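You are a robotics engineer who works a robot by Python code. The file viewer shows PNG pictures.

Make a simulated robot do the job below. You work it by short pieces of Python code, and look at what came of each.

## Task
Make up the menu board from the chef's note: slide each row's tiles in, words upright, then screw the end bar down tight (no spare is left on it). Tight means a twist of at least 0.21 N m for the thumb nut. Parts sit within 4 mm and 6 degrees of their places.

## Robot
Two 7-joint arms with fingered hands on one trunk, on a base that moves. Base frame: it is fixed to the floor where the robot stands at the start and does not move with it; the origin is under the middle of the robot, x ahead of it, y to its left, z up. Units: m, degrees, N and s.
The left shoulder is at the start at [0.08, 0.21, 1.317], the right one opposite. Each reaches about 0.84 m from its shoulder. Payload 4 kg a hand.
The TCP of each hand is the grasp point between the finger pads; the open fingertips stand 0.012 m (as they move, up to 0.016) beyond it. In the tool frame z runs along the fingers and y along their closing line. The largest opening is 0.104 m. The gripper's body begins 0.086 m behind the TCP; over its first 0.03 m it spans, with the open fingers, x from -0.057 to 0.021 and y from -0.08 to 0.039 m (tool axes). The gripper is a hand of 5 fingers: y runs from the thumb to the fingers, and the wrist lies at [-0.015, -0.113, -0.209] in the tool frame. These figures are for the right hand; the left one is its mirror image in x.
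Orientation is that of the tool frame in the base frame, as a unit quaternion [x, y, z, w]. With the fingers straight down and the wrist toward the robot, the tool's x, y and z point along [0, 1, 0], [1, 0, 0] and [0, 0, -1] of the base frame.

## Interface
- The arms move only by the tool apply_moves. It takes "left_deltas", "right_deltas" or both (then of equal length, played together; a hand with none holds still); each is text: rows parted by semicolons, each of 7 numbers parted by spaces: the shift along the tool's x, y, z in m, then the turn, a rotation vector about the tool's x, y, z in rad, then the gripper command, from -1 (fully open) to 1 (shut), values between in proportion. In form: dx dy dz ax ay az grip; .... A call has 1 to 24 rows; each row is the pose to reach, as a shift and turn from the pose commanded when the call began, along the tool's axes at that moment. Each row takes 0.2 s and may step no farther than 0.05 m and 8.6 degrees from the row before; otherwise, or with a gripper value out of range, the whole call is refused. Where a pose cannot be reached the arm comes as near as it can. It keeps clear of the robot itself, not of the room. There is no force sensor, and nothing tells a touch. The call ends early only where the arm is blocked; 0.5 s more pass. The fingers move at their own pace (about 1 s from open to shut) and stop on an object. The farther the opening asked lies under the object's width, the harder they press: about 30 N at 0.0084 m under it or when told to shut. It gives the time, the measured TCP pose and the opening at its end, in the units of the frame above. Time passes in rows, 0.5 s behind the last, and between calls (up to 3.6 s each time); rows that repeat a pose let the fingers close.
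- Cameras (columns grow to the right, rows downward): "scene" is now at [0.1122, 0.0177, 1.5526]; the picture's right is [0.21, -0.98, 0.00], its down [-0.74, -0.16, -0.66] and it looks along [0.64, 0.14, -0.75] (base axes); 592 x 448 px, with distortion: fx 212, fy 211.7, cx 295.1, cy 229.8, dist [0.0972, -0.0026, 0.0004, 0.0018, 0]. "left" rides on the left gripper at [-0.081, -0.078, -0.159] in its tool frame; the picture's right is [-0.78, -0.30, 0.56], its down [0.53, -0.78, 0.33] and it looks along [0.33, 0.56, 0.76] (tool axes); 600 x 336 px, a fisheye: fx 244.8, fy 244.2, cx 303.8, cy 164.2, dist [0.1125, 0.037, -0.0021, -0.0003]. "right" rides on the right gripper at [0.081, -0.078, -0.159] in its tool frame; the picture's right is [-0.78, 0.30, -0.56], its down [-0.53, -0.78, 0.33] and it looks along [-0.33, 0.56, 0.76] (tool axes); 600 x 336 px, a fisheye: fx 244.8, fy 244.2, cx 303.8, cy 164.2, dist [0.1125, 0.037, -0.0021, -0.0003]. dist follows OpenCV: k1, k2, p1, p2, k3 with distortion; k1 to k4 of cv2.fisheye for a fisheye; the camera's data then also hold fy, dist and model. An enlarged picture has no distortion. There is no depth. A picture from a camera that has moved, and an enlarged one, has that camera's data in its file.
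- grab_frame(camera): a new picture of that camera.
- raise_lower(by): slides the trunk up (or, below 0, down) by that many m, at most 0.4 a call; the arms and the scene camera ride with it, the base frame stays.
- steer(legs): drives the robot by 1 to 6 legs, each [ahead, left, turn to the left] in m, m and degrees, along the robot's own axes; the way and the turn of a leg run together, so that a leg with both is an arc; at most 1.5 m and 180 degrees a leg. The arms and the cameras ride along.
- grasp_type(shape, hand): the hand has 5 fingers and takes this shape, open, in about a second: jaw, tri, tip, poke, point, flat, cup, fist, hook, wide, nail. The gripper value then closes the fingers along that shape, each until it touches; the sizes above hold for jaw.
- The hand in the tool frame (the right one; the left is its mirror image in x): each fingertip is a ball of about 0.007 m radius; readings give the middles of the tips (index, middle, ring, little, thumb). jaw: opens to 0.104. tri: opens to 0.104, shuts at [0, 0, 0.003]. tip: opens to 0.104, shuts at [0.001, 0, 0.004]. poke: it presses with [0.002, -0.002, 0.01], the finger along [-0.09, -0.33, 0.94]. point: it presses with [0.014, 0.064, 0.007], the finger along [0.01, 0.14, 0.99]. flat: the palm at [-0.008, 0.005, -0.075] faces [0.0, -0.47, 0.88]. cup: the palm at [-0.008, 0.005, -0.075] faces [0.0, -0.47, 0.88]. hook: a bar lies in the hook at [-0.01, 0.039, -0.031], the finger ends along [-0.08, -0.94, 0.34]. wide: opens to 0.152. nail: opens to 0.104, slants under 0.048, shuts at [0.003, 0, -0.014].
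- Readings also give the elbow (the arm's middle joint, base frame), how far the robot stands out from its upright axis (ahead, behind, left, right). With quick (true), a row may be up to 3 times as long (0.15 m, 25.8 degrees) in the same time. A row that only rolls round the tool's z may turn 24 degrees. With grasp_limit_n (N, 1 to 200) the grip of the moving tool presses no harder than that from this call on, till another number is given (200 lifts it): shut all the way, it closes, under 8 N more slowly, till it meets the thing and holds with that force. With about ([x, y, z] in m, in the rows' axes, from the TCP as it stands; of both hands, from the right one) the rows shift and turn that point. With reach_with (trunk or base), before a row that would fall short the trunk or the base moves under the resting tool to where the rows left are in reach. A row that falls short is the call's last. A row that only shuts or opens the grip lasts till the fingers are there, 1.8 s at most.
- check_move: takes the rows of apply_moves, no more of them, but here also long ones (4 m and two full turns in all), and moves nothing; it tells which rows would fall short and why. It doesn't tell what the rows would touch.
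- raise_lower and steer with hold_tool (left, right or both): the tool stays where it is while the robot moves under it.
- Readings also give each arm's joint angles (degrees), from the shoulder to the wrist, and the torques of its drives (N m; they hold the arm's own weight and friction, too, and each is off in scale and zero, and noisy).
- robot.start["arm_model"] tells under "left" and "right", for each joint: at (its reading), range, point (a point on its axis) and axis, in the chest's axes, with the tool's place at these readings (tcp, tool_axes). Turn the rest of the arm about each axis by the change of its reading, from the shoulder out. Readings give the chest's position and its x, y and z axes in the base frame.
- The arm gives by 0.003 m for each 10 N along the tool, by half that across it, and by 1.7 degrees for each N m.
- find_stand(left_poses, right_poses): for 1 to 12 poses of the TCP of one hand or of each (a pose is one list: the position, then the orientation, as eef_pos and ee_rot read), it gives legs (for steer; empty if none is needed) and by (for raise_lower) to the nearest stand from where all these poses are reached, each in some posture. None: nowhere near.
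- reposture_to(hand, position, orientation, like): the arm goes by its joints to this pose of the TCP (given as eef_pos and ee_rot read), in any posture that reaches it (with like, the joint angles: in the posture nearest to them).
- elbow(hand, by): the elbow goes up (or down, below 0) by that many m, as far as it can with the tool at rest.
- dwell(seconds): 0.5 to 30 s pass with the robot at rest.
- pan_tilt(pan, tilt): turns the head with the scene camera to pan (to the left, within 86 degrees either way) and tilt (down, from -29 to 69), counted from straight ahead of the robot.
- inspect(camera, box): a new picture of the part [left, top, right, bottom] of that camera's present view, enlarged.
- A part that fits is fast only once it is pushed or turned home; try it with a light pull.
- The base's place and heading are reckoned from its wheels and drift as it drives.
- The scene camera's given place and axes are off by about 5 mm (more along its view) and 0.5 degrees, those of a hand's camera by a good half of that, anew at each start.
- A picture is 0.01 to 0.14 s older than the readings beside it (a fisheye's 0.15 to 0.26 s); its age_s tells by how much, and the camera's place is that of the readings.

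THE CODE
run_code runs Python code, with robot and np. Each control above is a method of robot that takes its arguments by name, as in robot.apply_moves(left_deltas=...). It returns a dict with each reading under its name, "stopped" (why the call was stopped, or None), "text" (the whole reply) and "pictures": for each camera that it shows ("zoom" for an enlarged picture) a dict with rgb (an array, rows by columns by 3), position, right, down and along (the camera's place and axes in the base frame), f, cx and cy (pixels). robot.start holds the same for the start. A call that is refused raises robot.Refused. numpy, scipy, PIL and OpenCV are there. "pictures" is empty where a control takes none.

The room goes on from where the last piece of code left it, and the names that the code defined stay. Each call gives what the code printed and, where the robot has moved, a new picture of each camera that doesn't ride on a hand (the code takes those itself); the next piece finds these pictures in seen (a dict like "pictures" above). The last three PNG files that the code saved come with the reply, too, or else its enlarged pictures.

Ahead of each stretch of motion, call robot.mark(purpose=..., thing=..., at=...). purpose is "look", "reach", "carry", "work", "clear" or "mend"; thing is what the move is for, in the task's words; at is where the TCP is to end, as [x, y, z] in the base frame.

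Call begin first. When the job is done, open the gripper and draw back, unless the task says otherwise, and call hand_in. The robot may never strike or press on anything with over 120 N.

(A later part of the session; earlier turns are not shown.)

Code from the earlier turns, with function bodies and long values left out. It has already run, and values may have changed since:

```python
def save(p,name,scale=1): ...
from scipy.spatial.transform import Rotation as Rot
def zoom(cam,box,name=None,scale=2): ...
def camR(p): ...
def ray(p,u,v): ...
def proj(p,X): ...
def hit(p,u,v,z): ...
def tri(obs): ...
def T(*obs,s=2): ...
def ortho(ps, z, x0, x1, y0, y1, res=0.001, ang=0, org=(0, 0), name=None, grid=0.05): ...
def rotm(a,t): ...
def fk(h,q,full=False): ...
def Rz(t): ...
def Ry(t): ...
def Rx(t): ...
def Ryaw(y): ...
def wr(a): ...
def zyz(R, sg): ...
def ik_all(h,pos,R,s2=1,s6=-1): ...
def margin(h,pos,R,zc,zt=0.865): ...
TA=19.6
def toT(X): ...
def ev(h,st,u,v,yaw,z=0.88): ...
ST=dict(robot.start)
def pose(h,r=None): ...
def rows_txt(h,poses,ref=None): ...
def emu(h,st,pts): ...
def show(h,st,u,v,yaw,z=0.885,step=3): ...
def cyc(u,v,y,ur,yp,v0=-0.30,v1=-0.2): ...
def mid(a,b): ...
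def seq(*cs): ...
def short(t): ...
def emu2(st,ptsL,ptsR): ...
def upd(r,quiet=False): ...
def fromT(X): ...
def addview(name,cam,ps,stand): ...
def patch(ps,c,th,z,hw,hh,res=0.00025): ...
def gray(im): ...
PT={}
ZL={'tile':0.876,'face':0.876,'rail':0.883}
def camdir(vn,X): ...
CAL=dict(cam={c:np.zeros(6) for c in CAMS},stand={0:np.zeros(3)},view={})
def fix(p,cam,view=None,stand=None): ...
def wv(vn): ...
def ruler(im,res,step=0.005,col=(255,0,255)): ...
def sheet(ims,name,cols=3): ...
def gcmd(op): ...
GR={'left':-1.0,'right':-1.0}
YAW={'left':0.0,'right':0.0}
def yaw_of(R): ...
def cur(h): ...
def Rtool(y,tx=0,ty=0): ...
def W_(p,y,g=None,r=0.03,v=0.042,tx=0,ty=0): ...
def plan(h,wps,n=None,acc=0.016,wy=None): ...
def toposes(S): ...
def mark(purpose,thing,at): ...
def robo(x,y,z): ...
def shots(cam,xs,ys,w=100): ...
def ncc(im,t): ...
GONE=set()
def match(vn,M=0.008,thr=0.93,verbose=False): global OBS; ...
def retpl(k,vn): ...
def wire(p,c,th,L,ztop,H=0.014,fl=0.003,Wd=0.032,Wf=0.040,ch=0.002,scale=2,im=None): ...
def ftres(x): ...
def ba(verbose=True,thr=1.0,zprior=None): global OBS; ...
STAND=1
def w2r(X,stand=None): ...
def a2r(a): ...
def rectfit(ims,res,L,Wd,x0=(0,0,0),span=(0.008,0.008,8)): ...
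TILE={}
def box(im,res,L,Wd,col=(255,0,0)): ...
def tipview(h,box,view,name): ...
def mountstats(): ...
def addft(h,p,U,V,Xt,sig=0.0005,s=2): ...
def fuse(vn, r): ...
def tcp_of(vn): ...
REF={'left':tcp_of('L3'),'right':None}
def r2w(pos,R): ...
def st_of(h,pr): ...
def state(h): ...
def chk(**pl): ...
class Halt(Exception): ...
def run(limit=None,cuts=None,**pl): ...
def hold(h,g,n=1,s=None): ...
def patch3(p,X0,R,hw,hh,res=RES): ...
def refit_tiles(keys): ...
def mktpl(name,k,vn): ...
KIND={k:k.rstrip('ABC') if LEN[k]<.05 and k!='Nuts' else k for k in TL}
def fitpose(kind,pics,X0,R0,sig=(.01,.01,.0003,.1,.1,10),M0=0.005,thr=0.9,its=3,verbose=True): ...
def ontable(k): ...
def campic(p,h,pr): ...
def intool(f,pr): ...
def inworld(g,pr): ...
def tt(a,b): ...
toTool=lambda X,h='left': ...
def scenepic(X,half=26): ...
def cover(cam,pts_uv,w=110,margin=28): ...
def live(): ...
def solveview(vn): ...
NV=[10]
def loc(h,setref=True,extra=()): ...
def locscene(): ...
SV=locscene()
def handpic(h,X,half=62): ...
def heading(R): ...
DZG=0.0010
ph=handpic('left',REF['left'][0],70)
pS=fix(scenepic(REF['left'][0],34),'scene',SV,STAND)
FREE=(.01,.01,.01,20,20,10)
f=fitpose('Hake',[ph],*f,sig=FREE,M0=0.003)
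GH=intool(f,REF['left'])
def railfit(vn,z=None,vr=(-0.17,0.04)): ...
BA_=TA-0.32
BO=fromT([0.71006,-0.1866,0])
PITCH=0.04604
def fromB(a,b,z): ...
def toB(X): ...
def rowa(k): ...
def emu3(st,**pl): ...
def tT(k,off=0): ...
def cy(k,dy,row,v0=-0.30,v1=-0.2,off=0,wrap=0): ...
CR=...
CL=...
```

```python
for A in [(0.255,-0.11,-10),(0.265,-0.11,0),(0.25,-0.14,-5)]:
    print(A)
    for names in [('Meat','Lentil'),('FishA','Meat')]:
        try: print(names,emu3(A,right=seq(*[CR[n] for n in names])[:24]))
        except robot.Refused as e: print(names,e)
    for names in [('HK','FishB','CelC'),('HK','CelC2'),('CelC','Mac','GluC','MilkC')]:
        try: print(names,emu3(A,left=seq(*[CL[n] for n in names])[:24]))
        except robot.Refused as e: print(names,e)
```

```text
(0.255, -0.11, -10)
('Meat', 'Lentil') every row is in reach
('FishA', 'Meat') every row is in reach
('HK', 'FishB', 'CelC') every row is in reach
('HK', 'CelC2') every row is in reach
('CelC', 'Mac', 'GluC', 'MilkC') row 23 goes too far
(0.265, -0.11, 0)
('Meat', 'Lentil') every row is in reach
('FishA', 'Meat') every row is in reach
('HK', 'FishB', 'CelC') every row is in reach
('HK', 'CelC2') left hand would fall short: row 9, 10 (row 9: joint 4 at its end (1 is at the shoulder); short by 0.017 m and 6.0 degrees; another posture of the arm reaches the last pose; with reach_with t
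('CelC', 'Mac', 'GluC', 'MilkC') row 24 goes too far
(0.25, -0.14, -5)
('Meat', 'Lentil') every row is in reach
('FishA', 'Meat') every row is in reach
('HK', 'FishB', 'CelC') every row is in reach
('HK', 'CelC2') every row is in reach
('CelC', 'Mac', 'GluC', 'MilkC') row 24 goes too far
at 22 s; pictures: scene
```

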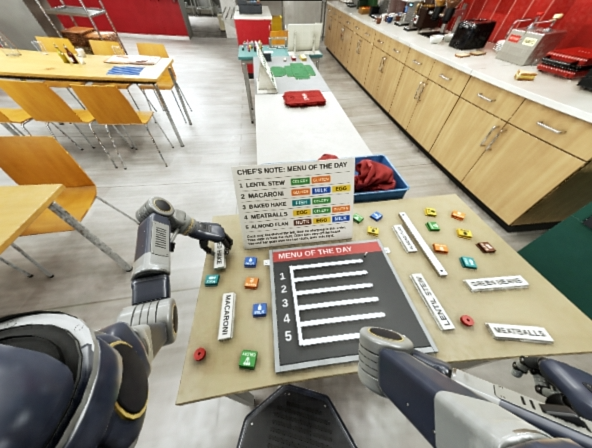

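```python
print(emu3((0.255,-0.11,-10),left=seq(*[CL[n] for n in ('Mac','GluC','MilkC')])))
p0=REF['left'][0]; y0=state('left')[3]; end=fromT([0.865,0.30,0.935])
mark('carry','BAKED HAKE tile',fromB(0,-0.10,0.88))
S=plan('left',[W_(p0+[0,0,0.035],y0,r=0.03,v=0.025),W_(end,y0+6)]);print(len(S),chk(left=S))
run(left=S)
assert ST['left_opening']>0.025
before=dict(ST)
r=upd(robot.steer(legs=[[-0.005,-0.2427,10]]));print(r['text'])
```

```text
every row is in reach
5 every row is in reach
left t=23.4 rows 5 read-cmd mm [ 1.7  1.8 -1.9] deg [-0.    0.14 -0.08] open 0.0269 q [  50   31  -17   83   49 -108  -75] chest z 1.278
time: 25.7
left_eef_pos: [0.6621, 0.4019, 0.9343]
left_ee_rot: [0.935, 0.355, -0.002, -0.002]
left_opening: 0.0269
left_shape: tri
left_fingertips: [[-0.008, 0.0191, 0.0043], [0.0099, 0.0201, 0.0038], [0.0246, -0.005, -0.065], [0.0364, -0.0066, -0.0714], [-0.0004, -0.0229, 0.0032]]
left_joint angles: [49.7, 31.3, -17.4, 82.9, 48.7, -107.7, -75.5]
left_joint torques: [-0.3, 8.25, 1.28, 6.46, 0.74, 0.19, -0.05]
left_elbow: [0.388, 0.3201, 1.0127]
right_eef_pos: [0.6116, -0.3413, 0.9806]
right_ee_rot: [0.718, 0.696, 0.001, -0.002]
right_opening: 0.046
right_shape: tip
right_fingertips: [[0.0008, 0.0297, 0.0044], [-0.0093, -0.004, -0.0463], [-0.0249, -0.0075, -0.0548], [-0.0368, -0.0078, -0.0609], [0.0001, -0.0302, 0.0033]]
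right_joint angles: [-23.5, 36.0, 105.9, 135.6, 1.7, -114.9, -76.0]
right_joint torques: [0.76, 5.43, -1.11, 2.71, 0.93, 0.18, 0.02]
right_elbow: [0.5379, -0.1005, 1.0387]
trunk travel left (down, up): [-0.652, 0.188]
robot x, y, heading: [0.2848, -0.0224, 9.9]
stands out: [0.512, 0.27, 0.513, 0.438]
chest position: [0.2859, -0.0218, 1.2775]
chest axes: [[0.9846, 0.1747, -0.002], [-0.1747, 0.9846, 0.0003], [0.0021, 0.0, 1.0]]
head pan, tilt: [12.0, 48.8]
at 26 s; pictures: scene
```

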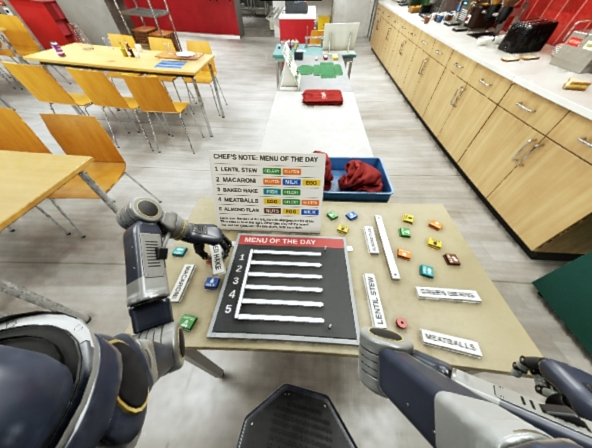

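```python
def newstand():
    global STAND,SV
    CAL['stand'][STAND+1]=CAL['stand'][STAND].copy(); STAND+=1
    for h in ('left','right'): REF[h]=r2w(*pose(h)); YAW[h]=YAW[h]+wr(yaw_of(REF[h][1])-YAW[h])
    fr=robot.grab_frame(camera='scene')['pictures']['scene']; pf=fix(fr,'scene',None,STAND)
    X=np.array([np.r_[PT[k]['xy'],ZL[PT[k]['lev']]] for k in live()])
    ps=[zoom('scene',b) for b in cover('scene',proj(pf,X),w=98,margin=14)]
    NV[0]+=1; SV='S'+str(NV[0]); addview(SV,'scene',ps,STAND); match(SV,M=0.016); ba(verbose=False); match(SV); solveview(SV)
    for h in ('left','right'): REF[h]=r2w(*pose(h)); loc(h)
    ba()
newstand()
ph=handpic('left',REF['left'][0],70);save(ph,'a.png',2)
f=fitpose('Hake',[ph],*inworld(GH,REF['left']),sig=FREE,M0=0.003);print(intool(f,REF['left']))
print(toT(r2w(np.r_[ST['robot x, y, heading'][:2],0],np.eye(3))[0]))
```

```text
S15 34 matches
S15 34 matches
L16 11 matches
L16 n 11 med 0.04 seen-ref mm [-1.2  1.8 -0.2] deg [ 0.06 -0.16  0.01] T [0.7598 0.1581 0.9341]
R17 10 matches
R17 n 10 med 0.05 seen-ref mm [-1.9  1.   1.9] deg [-0.03 -0.06 -0.12] T [ 0.4627 -0.526   0.9825]
rms mm 0.06 390 ft [-0.2  0.7 -0.1 -0.3 -0.3  0.  -0.2  0.4 -0. ]
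scene [-5.4 -4.1  3.5] [-0.03 -0.01 -0.07] sd [0.7 0.5 1. ] [0.02 0.05 0.05]
left [-2.5  1.6  4.3] [-0.13 -0.27 -0.06] sd [0.4 0.4 0.9] [0.05 0.04 0.06]
right [ 2.4 -2.6  0.9] [-0.01 -0.04  0.28] sd [0.5 0.4 1. ] [0.05 0.05 0.07]
stand {0: array([-0., -0., -0.]), 1: array([3.6, 3.3, 0.5]), 2: array([2. , 0.2, 1.5])}
{'tile': 0.8623, 'face': 0.8643, 'rail': 0.8712} [0.0009 0.0009 0.0009]
L14 [ 0.4 -0.3  0.1] [-0.05 -0.1   0.04]
S15 [ 0.6 -0.1  0. ] [0.01 0.   0.03]
L16 [ 0.4  1.  -0.3] [ 0.11 -0.06 -0.09]
R17 [-1.  -0.2 -0.9] [ 0.    0.04 -0.03]
Hake wins [75] med err mm 0.03 shift mm [-0.64 -0.01 -0.32] turn [-0.91  0.46  0.98]
(array([ 0.0189, -0.0017,  0.002 ]), array([[ 0.0058,  0.999 ,  0.0438],
       [ 0.9995, -0.0072,  0.0316],
       [ 0.0319,  0.0436, -0.9985]]))
[ 0.2628 -0.1168  0.    ]
at 26 s; pictures: a.png
```

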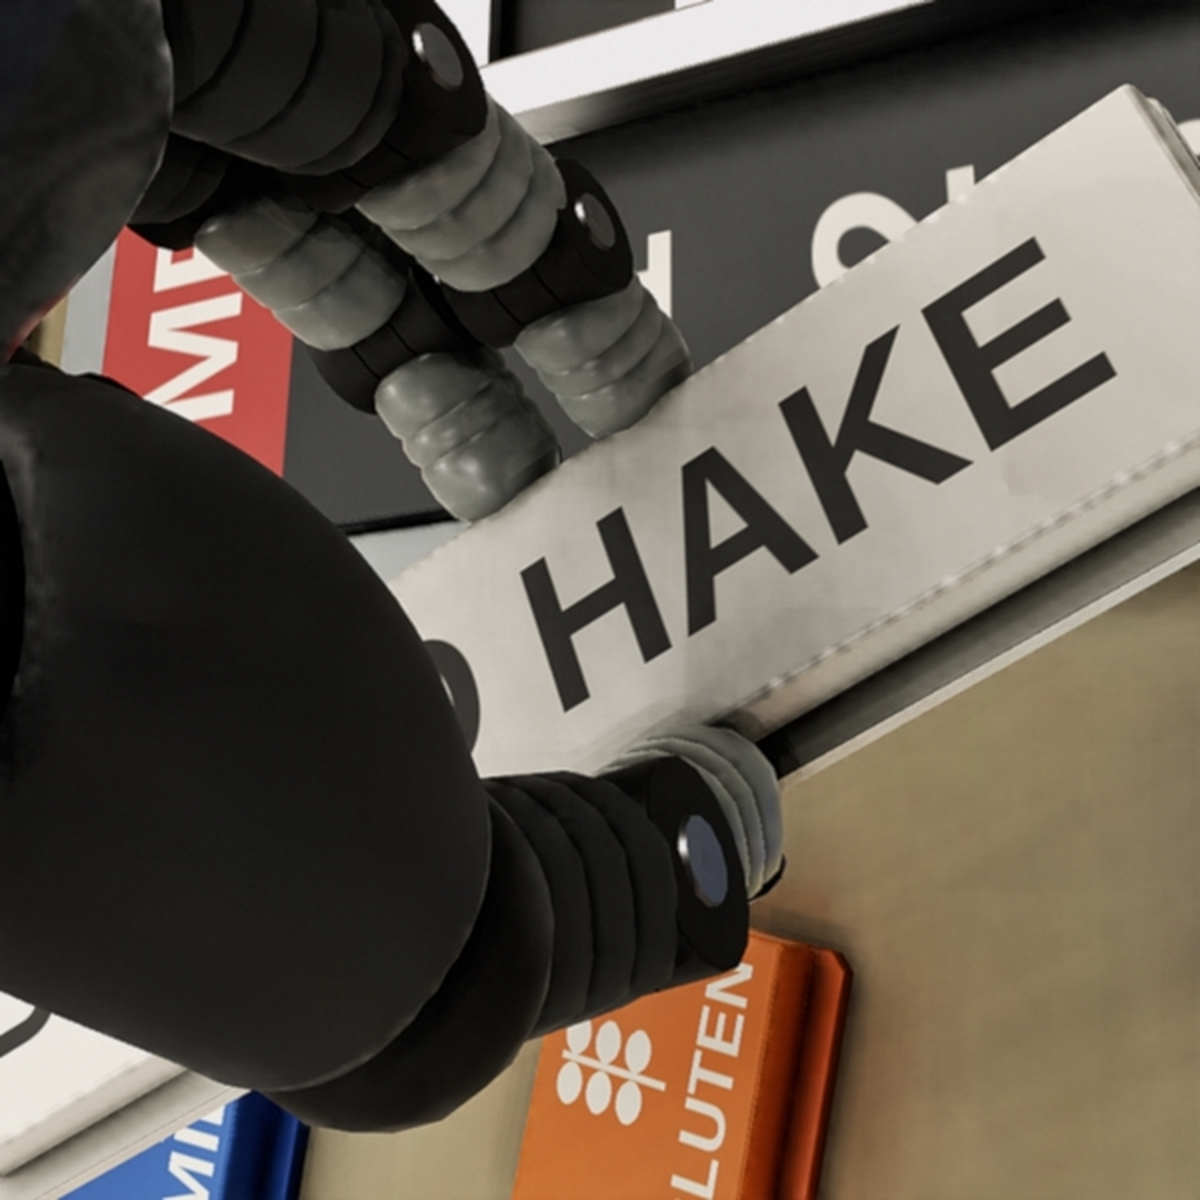

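```python
def setboard():
    global BO,BA_
    A=np.array(railfit('R1')); ang=np.average(A[:,2],weights=A[:,4]); u=np.mean(A[:,1]+(A[:,0]-2.5)*PITCH)
    e=np.mean([toT(np.r_[PT['e%d'%i]['xy'],0])[1] for i in range(2,6)])
    BA_=TA-ang; BO=fromT([u-0.0166*np.radians(ang),-0.1866+e-E0,0]); print('board',toT(BO),BA_)
E0=np.mean([toT(np.r_[PT['e%d'%i]['xy'],0])[1] for i in range(2,6)]); setboard()
ortho(wv('R1'),ZL['rail'],-0.15,0.15,-0.04,0.03,res=0.0003,ang=BA_,org=BO[:2],name='a',grid=0.01)
GH=intool(f,REF['left'])
def toolfor(h,a,b,dz,G,yawref):
    """tool state that puts the held tile's centre at board (a,b), its underside dz over the face"""
    X=fromB(a,b,ZL['face']+0.012+dz); R=Rz(np.radians(BA_))@G[1].T; p=X-R@G[0]
    y0=YAW[h]; YAW[h]=yawref; s=st_of(h,(p,R)); YAW[h]=y0; return s
def Ws(s,dz=0,**k): return W_(s[:3]+[0,0,dz],s[3],tx=s[4],ty=s[5],**k)
s=toolfor('left',rowa(3),-0.012-0.085,0.005,GH,BA_);print(s,toT(s[:3]))
mark('carry','BAKED HAKE tile',s[:3])
S=plan('left',[Ws(s,0.04,r=0.035),Ws(s,v=0.02)]);print(len(S),chk(left=S));print(np.c_[[toB(q[:3]) for q in S],S[:,3]])
```

```text
board [ 0.7103 -0.1866  0.    ] 19.31887788778878
[ 0.7716 -0.0464  0.8825 18.9064 -1.8124  2.5137  1.    ] [ 0.7113 -0.3026  0.8825]
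15 every row is in reach
[[  0.0467   0.3348   0.9338 -46.8344]
 [  0.0443   0.3101   0.9332 -43.235 ]
 [  0.0404   0.2716   0.9322 -37.6157]
 [  0.0363   0.2306   0.9312 -31.6326]
 [  0.0322   0.1896   0.9302 -25.6494]
 [  0.0281   0.1485   0.9291 -19.6663]
 [  0.0239   0.1075   0.9281 -13.6831]
 [  0.0198   0.0665   0.9271  -7.7   ]
 [  0.0157   0.0255   0.926   -1.7169]
 [  0.0116  -0.0156   0.925    4.2663]
 [  0.0075  -0.0565   0.924   10.2335]
 [  0.0041  -0.0904   0.9225  15.1724]
 [  0.0021  -0.1107   0.9106  18.1403]
 [  0.0015  -0.1159   0.8922  18.9026]
 [  0.0015  -0.116    0.8825  18.9064]]
at 26 s; pictures: scene, a.png
```

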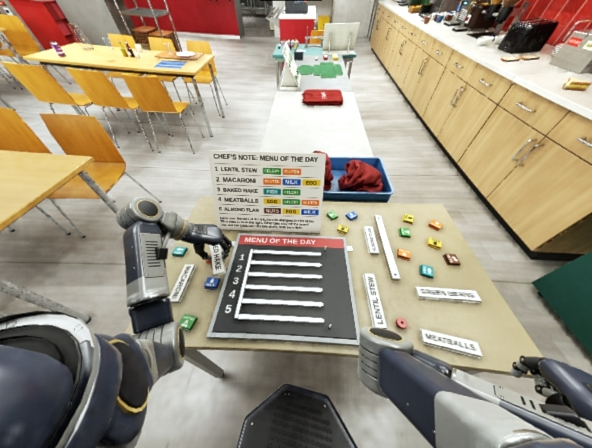

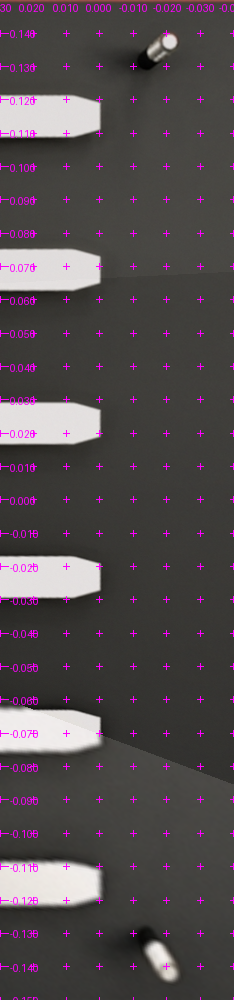

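```python
run(left=S)
```

```text
left t=29.2 rows 15 read-cmd mm [-0.4 -3.5  0.1] deg [ 0.11  0.04 -0.26] open 0.0266 q [-27  36 -40  70 -15 -88  71] chest z 1.277
at 29 s; pictures: scene
```

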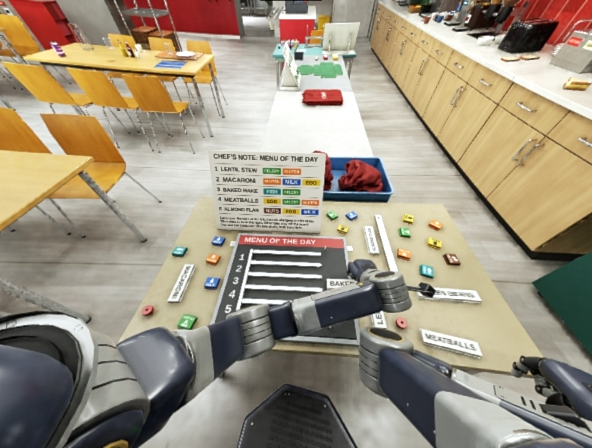

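```python
def held(h,kind,G,names=('a','b'),sig=FREE,usescene=True,half=70):
    vn=loc(h); ph=handpic(h,REF[h][0],half); pics=[ph]
    g=inworld(G,REF[h]); f=fitpose(kind,[ph],*g,sig=sig,M0=0.004); 
    if usescene:
        pS=fix(scenepic(g[0],34),'scene',SV,STAND); f2=fitpose(kind,[ph,pS],*(f or g),sig=sig,M0=0.003)
        if names: save(pS,names[1]+'.png',2)
    if names: save(ph,names[0]+'.png',2)
    for q in ([f,f2] if usescene else [f]):
        if q: 
            Rb=Rz(np.radians(-BA_))@q[1]; print('  board mm',(toB(q[0])*1e3-[0,0,(ZL['face']+.012)*1e3]).round(1),'rot',np.degrees(Rot.from_matrix(Rb).as_rotvec()).round(2),'in tool',(intool(q,REF[h])[0]*1e3).round(1))
    return (f,f2) if usescene else f
f,f2=held('left','Hake',GH)
save(robot.grab_frame(camera='left')['pictures']['left'],'c.png',2)
```

```text
L18 15 matches
L18 n 15 med 0.08 seen-ref mm [ 0.2 -4.3  0.4] deg [ 0.14 -0.01 -0.03] T [ 0.7101 -0.3067  0.8829]
Hake wins [76] med err mm 0.02 shift mm [ 0.02  0.08 -1.16] turn [-1.89 -0.11  0.2 ]
Hake wins [77, 30] med err mm 0.12 shift mm [-0.19  0.05 -0.35] turn [-0.32  0.24  0.26]
  board mm [  -1.2 -101.1    4.2] rot [-1.92 -0.12  0.33] in tool [18.9 -1.7  3.2]
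  board mm [  -1.4 -101.     3.9] rot [-2.24  0.12  0.59] in tool [18.9 -1.9  3.5]
at 29 s; pictures: b.png, a.png, c.png
```

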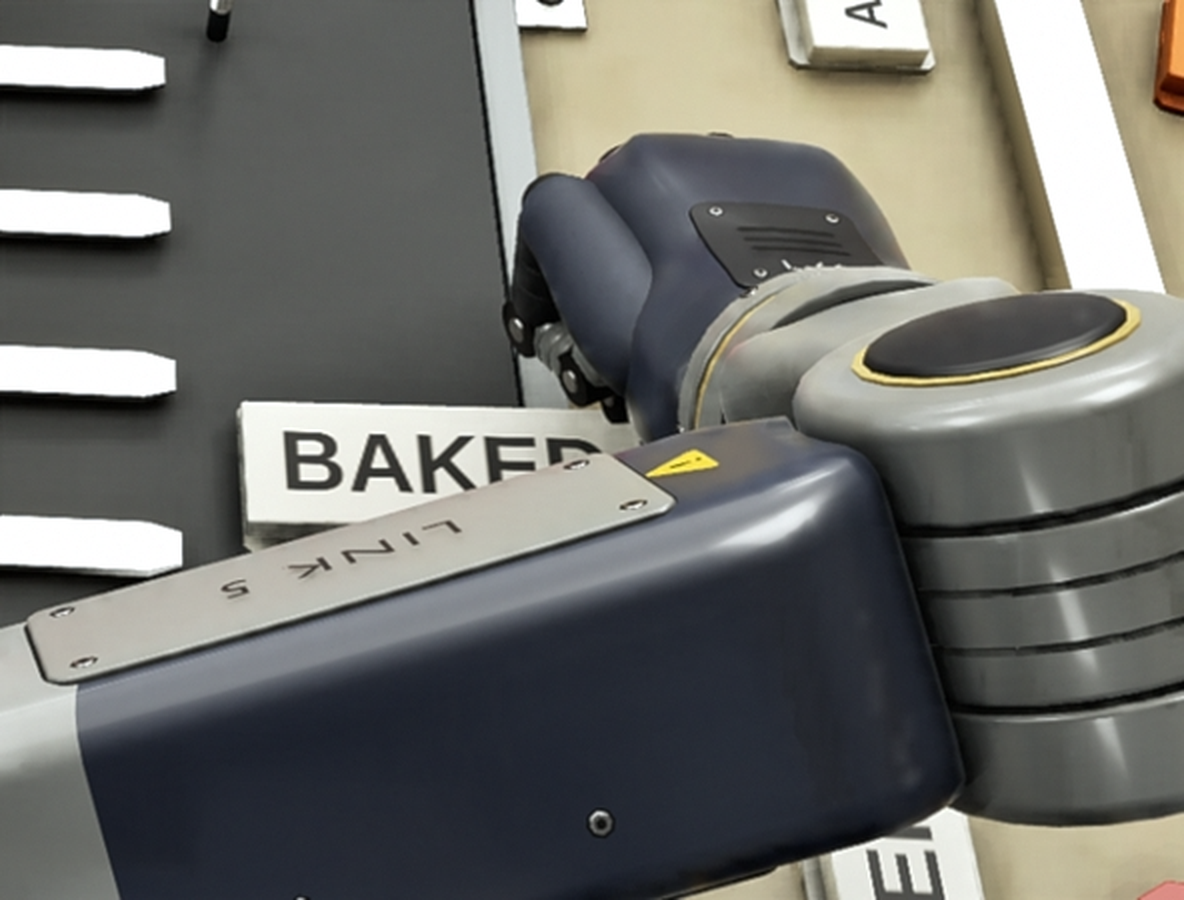

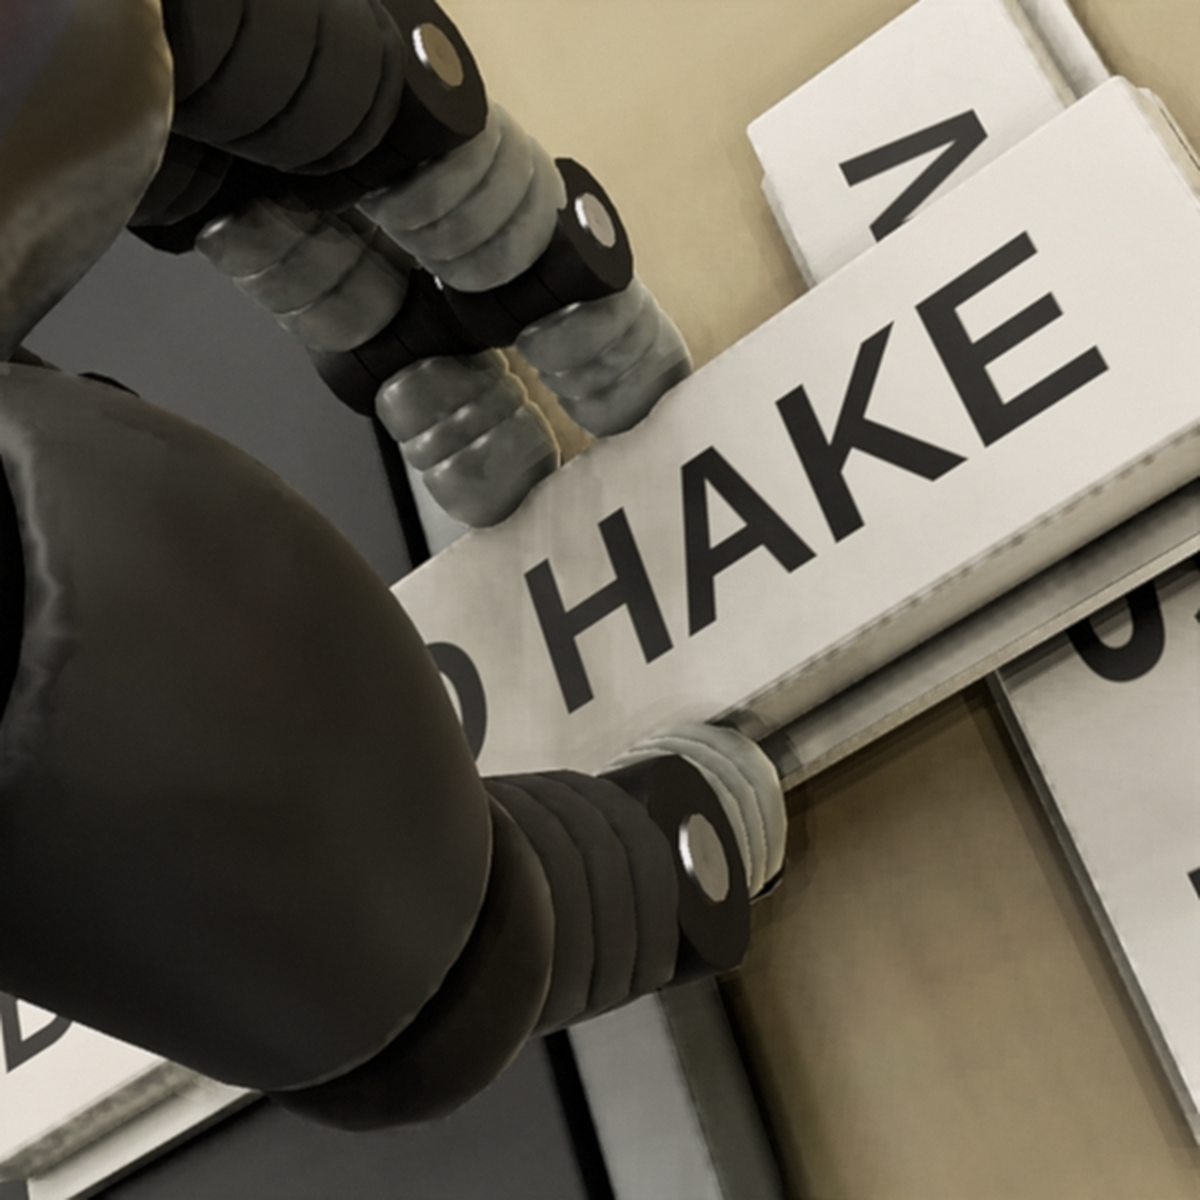

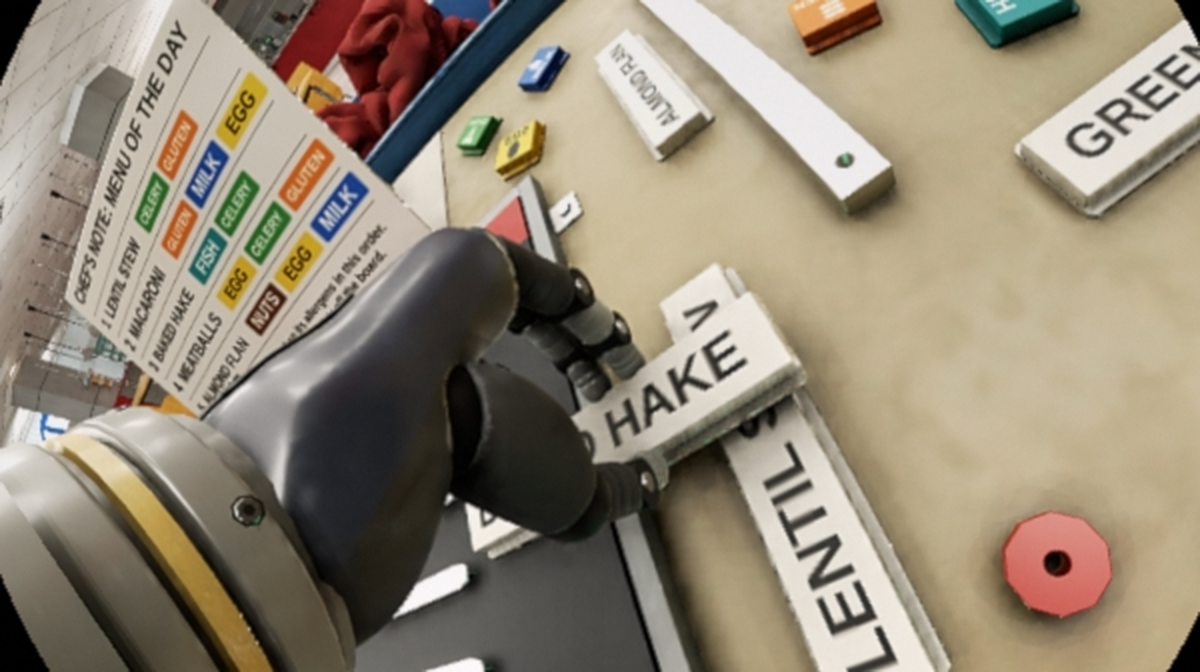

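```python
def flat_state(h,f,a,b,dz):
    """keep the hand's tilt; shift and yaw it so the tile's middle comes to (a,b) square, underside dz over the face at the grip"""
    s=state(h).copy(); dy=wr(BA_-heading(f[1])); rel=REF[h][0]-f[0]; along=rel@f[1][:,1]; zg=f[0][2]+along*f[1][2,1]
    rel=Rz(np.radians(dy))@rel; X=fromB(a,b,0); s[:2]=X[:2]+rel[:2]; s[2]+=ZL['face']+0.012+dz-zg; s[3]+=dy; return s
s0=flat_state('left',f2,rowa(3),-0.096,-0.0002); s1=flat_state('left',f2,rowa(3),-0.066,-0.0002); s2=flat_state('left',f2,rowa(3),-0.002,-0.0002)
print(state('left'),s0,toB(s2[:3]),sep='\n')
mark('work','BAKED HAKE tile into row 3',s2[:3])
S=plan('left',[Ws(s0,r=0.003,v=0.005),Ws(s1,r=0.005,v=0.009),Ws(s2,v=0.02)]);print(len(S),chk(left=S))
run(left=S)
```

```text
[ 0.7718 -0.0507  0.8829 19.0454 -1.8231  2.4865  1.    ]
[ 0.7713 -0.0456  0.878  18.4584 -1.8231  2.4865  1.    ]
[ 0.0016 -0.0211  0.878 ]
9 every row is in reach
left t=31.4 rows 9 read-cmd mm [-0.9  2.6  0.1] deg [-0.02  0.04 -0.07] open 0.0265 q [-11  20 -41  90 -21 -86  57] chest z 1.2771
at 31 s; pictures: scene
```

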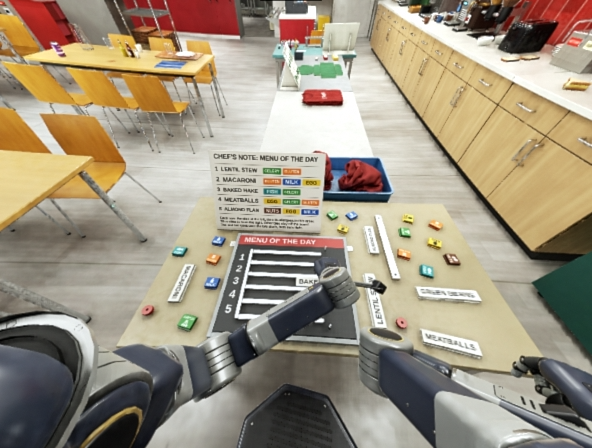

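```python
GH=intool(f2,(pose('left')[0],pose('left')[1])) if False else (np.array([0.0189,-0.0019,0.003]),GH[1])
f,f2=held('left','Hake',GH)
```

```text
L19 6 matches
L19 n 6 med 0.05 seen-ref mm [ 0.5 -0.6 -0.4] deg [-0.05 -0.05 -0.24] T [ 0.7121 -0.2085  0.8777]
Hake wins [75] med err mm 0.02 shift mm [-0.11 -0.2   0.67] turn [0.18 0.18 0.74]
Hake wins [69, 32] med err mm 0.26 shift mm [ 2.47  2.41 -3.96] turn [ 2.71 -2.15  0.71]
  board mm [ 0.2 -3.  -0.3] rot [-0.1   0.12  0.23] in tool [18.7 -2.   2.3]
  board mm [ 2.7 -0.6 -4.2] rot [ 2.62 -2.02  0.94] in tool [21.   0.3  6.5]
at 31 s; pictures: b.png, a.png
```

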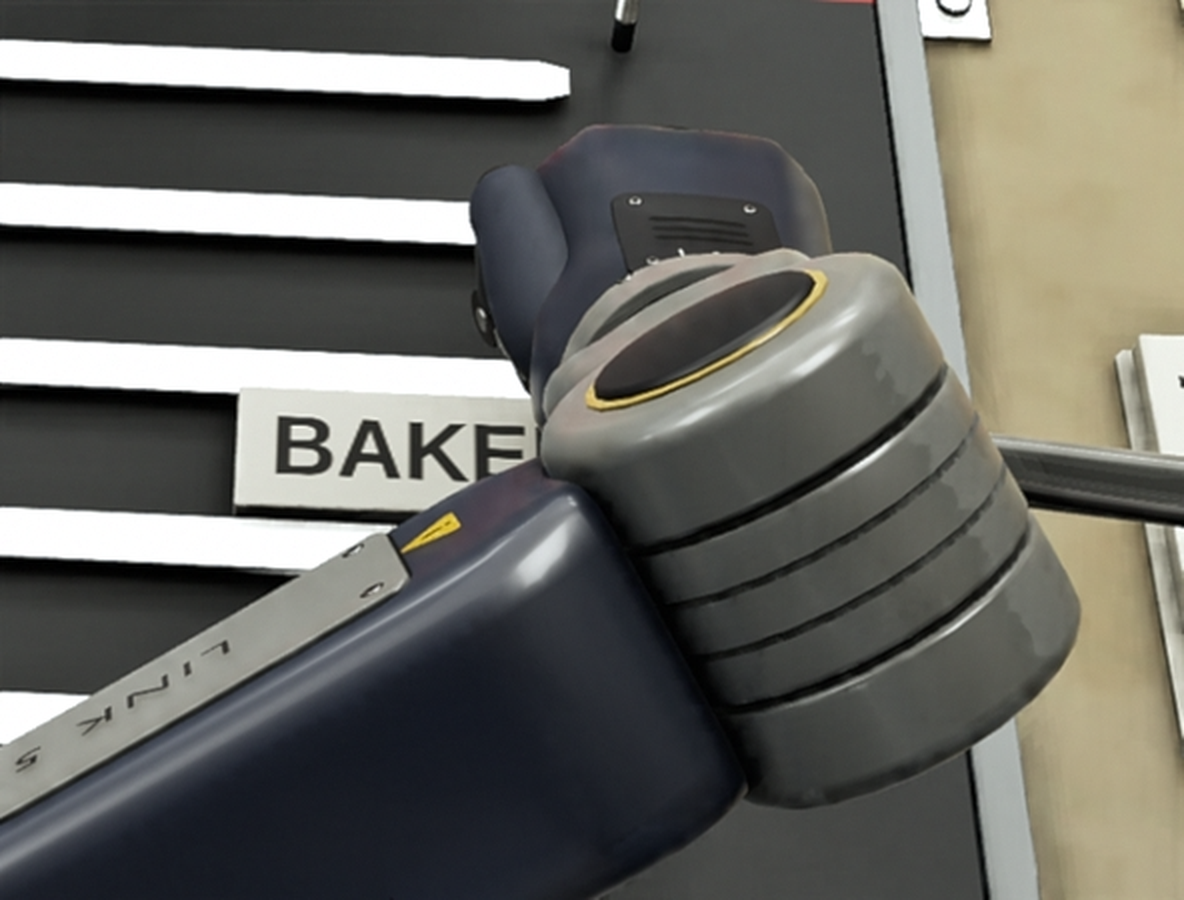

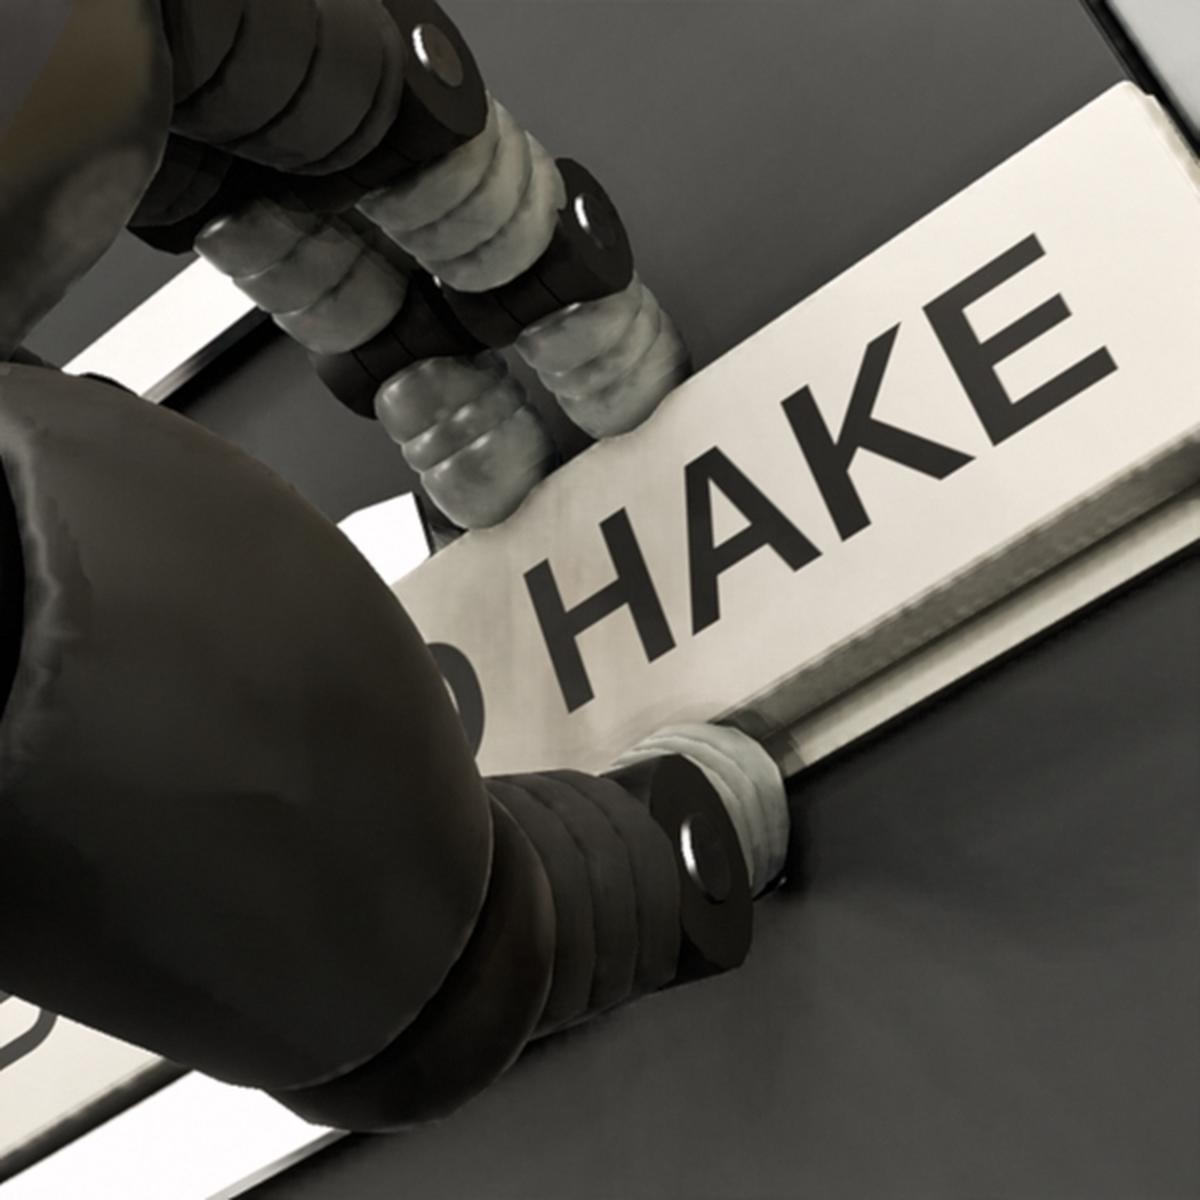

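```python
ZTRAV=0.918
def graspstate(k,dy,off=0,X=None,wrap=0,dz=None):
    X,R=X or ontable(k); th=heading(R); th=TILE[k]['th']+wr(th-TILE[k]['th'])
    return np.r_[np.r_[X[:2],ZL['tile']+(DZG if dz is None else dz)]-R[:,1]*off,th+dy+wrap,0,0,0]
def leave(h,nxt,open0,open1,pre=(),thing=''):
    s=state(h); o=hold(h,gcmd(open0)); g=GR[h]; GR[h]=gcmd(open0)
    up=s.copy(); up[2]=ZTRAV; up[4:6]=0; hv=nxt.copy(); hv[2]=ZTRAV
    S=plan(h,list(pre)+[Ws(up,r=0.03,v=0.03),Ws(hv,g=gcmd(open1),r=0.03),Ws(nxt,0.024,v=0.025)]); GR[h]=g
    return np.vstack([o,S])
nx=graspstate('FishB',0,0.005)
S=leave('left',nx,0.042,0.046);print(len(S),chk(left=S))
mark('reach','FISH tile',nx[:3]);run(left=S)
```

```text
19 every row is in reach
left t=36.5 rows 19 read-cmd mm [-1.   6.1  3.8] deg [-0.14 -0.11  0.23] open 0.0447 q [ 52  34  -5  68  28 -75 -44] chest z 1.2772
at 36 s; pictures: scene
```

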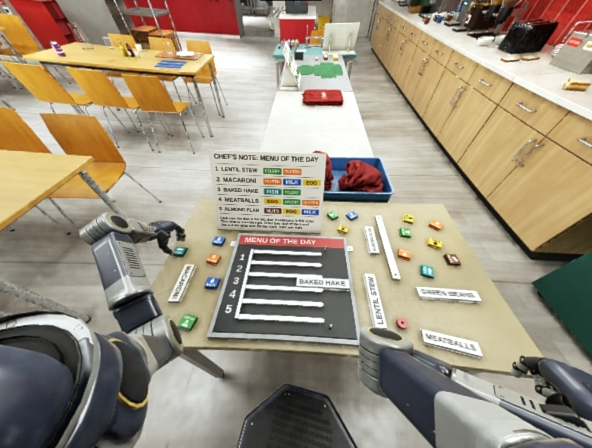

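```python
def see(h,k,name='a',X=None):
    loc(h); X=X or ontable(k); ph=handpic(h,X[0],60)
    if name: save(ph,name+'.png',2)
    f=fitpose(KIND[k],[ph],*X,sig=(.01,.01,.0004,.1,.1,10),M0=0.004); print('  in tool',(intool(f,REF[h])[0]*1e3).round(1)); return f
def descend(h,k,f,dy,off=0,wrap=0,dz=None,g=None):
    s=graspstate(k,dy,off,f,wrap,dz); s[2]+=(f[0][2]-ZL['tile'])*0.7
    S=plan(h,[Ws(s,0.013,r=0.006,v=0.012,g=g),Ws(s,v=0.008)]); t=chk(**{h:S}); assert 'every' in t,t
    run(**{h:S})
f=see('left','FishB');GONE.add('FishB')
descend('left','FishB',f,0,0.005)
```

```text
L20 7 matches
L20 n 7 med 0.03 seen-ref mm [0.  6.9 3.5] deg [-0.15 -0.12  0.12] T [0.8295 0.3347 0.8908]
Fish wins [34] med err mm 0.02 shift mm [-0.09  0.28  0.11] turn [ 0.01 -0.01 -0.01]
  in tool [-1.4 -1.8 28.4]
left t=37.7 rows 4 read-cmd mm [ 0.5 -1.7 -1.7] deg [-0.2  -0.02  0.16] open 0.0448 q [ 52  32  -5  66  28 -71 -46] chest z 1.2772
at 38 s; pictures: scene, a.png
```

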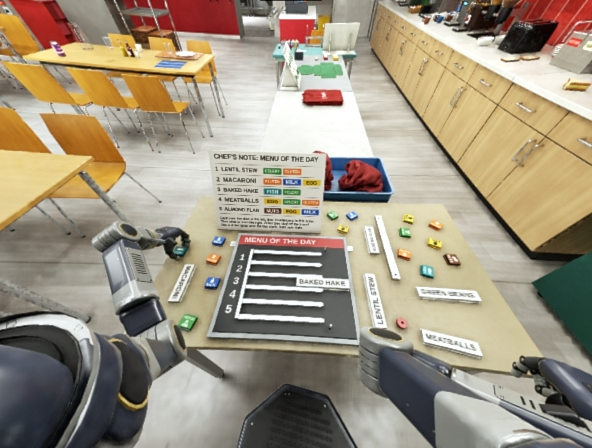

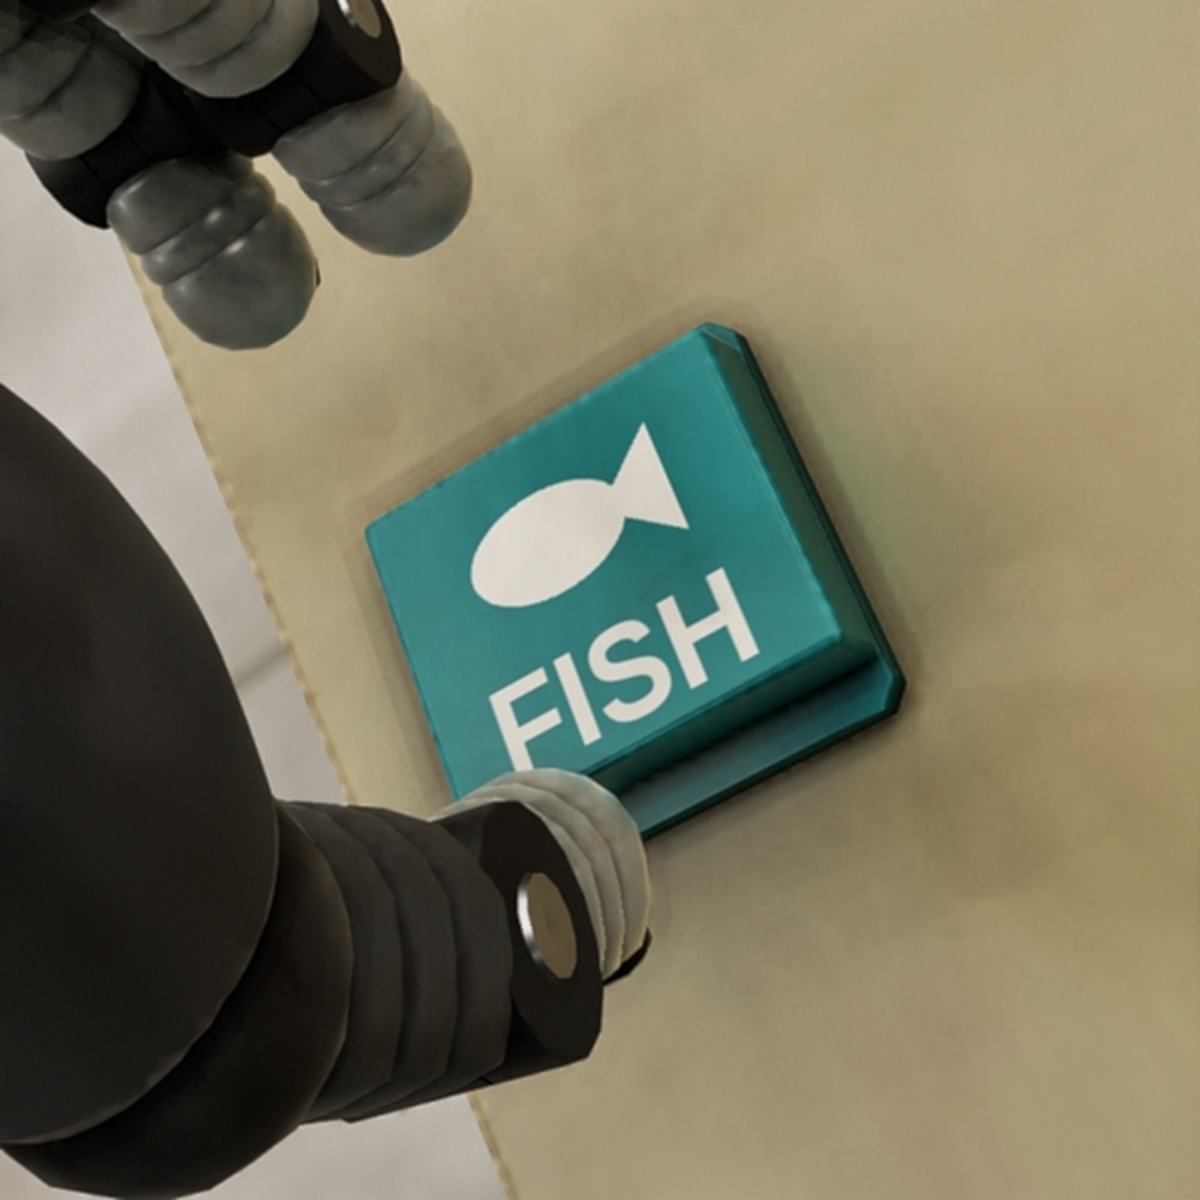

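```python
f=see('left','FishB',X=f)
```

```text
L21 5 matches
L21 n 5 med 0.03 seen-ref mm [ 0.4 -1.8 -1.3] deg [-0.19 -0.06  0.16] T [0.8269 0.3267 0.8621]
Fish wins [33] med err mm 0.03 shift mm [ 0.16  0.15 -0.21] turn [-0.02 -0.01 -0.02]
  in tool [ 7.   0.2 -0.1]
at 38 s; pictures: a.png
```

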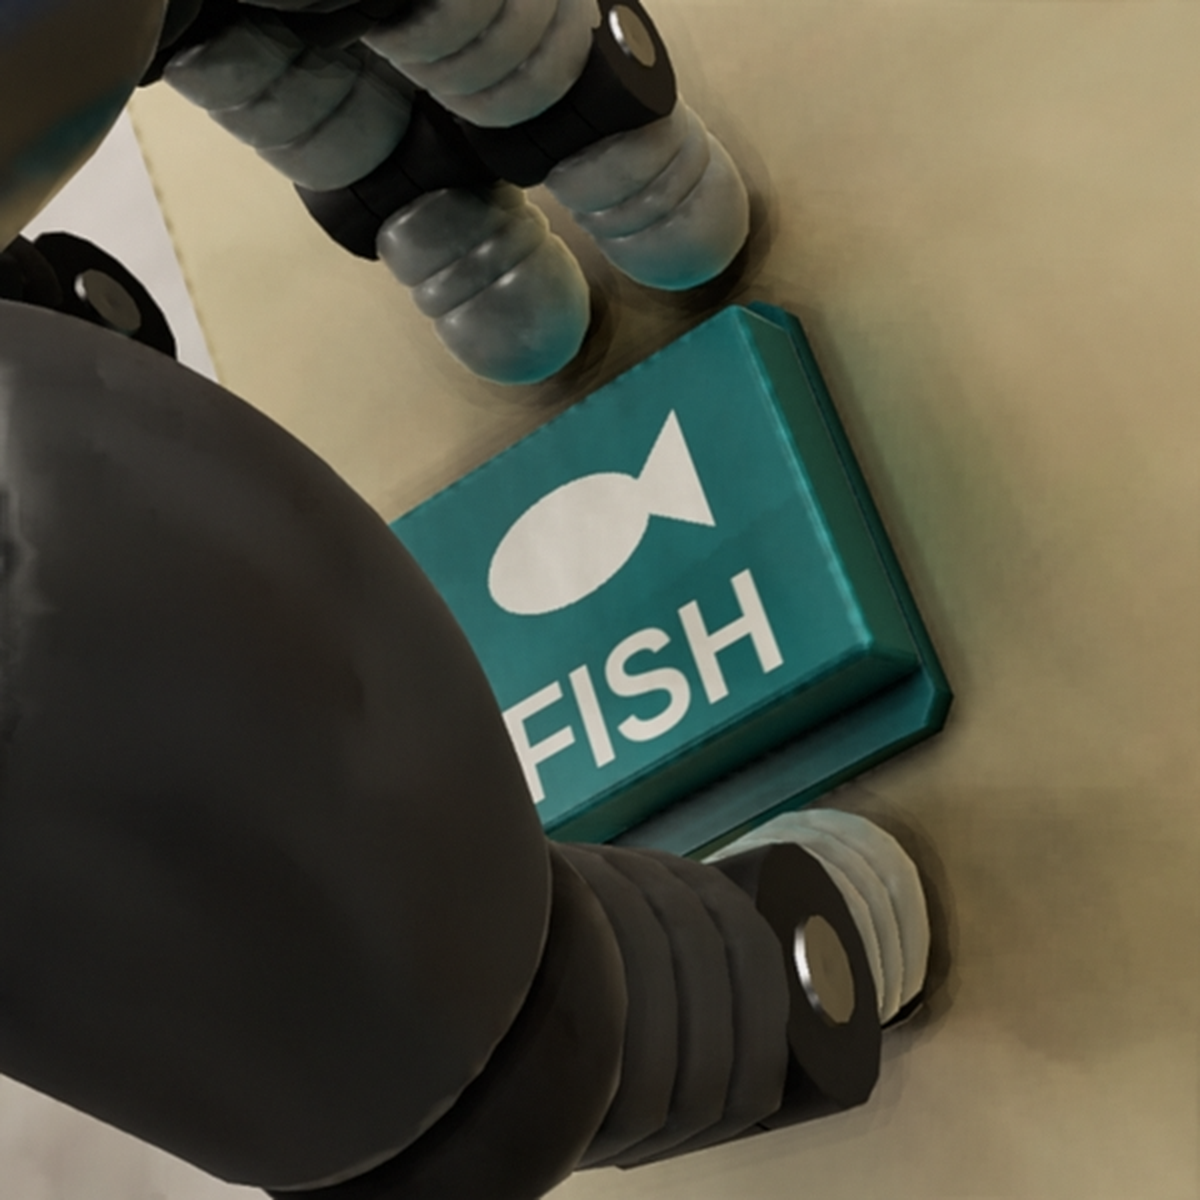

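```python
CUM={h:(np.zeros(3),np.eye(3)) for h in REF}; TRK=[]
_run=run
def run(limit=None,cuts=None,**pl):
    old={h:REF[h] for h in pl}; r=_run(limit=limit,cuts=cuts,**pl)
    for h in pl:
        d=intool(REF[h],old[h]); CUM[h]=inworld(d,CUM[h])
    return r
_loc=loc
def loc(h,setref=True,extra=()):
    vn=_loc(h,setref,extra); TRK.append((h,STAND,CUM[h],REF[h],vn)); return vn
TRK.append(('left',STAND,CUM['left'],REF['left'],'L21'))
def carry(h,k,f,row,b,dy,limit,dz=0.006,zt=None,via=()):
    G=intool(f,REF[h]); G=(G[0]+[0,0,0.001],G[1]); s=toolfor(h,rowa(row),b,dz,G,BA_+dy); c=hold(h,1.0); g=GR[h]; GR[h]=1.0
    up=state(h); up[2]=zt or ZTRAV+0.004; hv=s.copy(); hv[2]=up[2]
    S=plan(h,[Ws(up,r=0.03,v=0.025)]+list(via)+[Ws(hv,r=0.035),Ws(s,v=0.02)],acc=0.012); GR[h]=g
    S=np.vstack([c,S]); t=chk(**{h:S}); print(len(S),t); assert 'every' in t
    return G,S
GH,S=carry('left','FishB',f,3,-0.122,0,5)
mark('carry','FISH tile',S[-1][:3]);run(limit=5,left=S);print(ST['left_fingertips'])
```

```text
23 every row is in reach
left t=43.3 rows 23 read-cmd mm [1.5 0.9 1.5] deg [0.15 0.05 0.25] open 0.0 q [-29  38 -37  68 -13 -87  70] chest z 1.2783
[[-0.0088, 0.0022, 0.004], [0.0084, 0.0041, 0.0035], [0.0255, -0.0052, -0.0626], [0.0373, -0.0059, -0.068], [-0.0008, -0.0054, 0.0033]]
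at 43 s; pictures: scene
```

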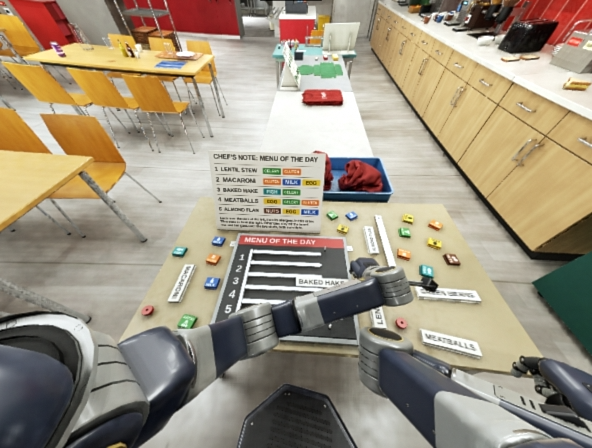

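```python
f=held('left','Fish',GH,usescene=False);save(scenepic(REF['left'][0],34),'b.png',2)
```

```text
L22 9 matches
L22 n 9 med 0.06 seen-ref mm [ 3.5 -0.5  0.7] deg [0.19 0.12 0.14] T [ 0.7127 -0.3173  0.8838]
fit failed [0]
at 47 s; pictures: a.png, b.png
```

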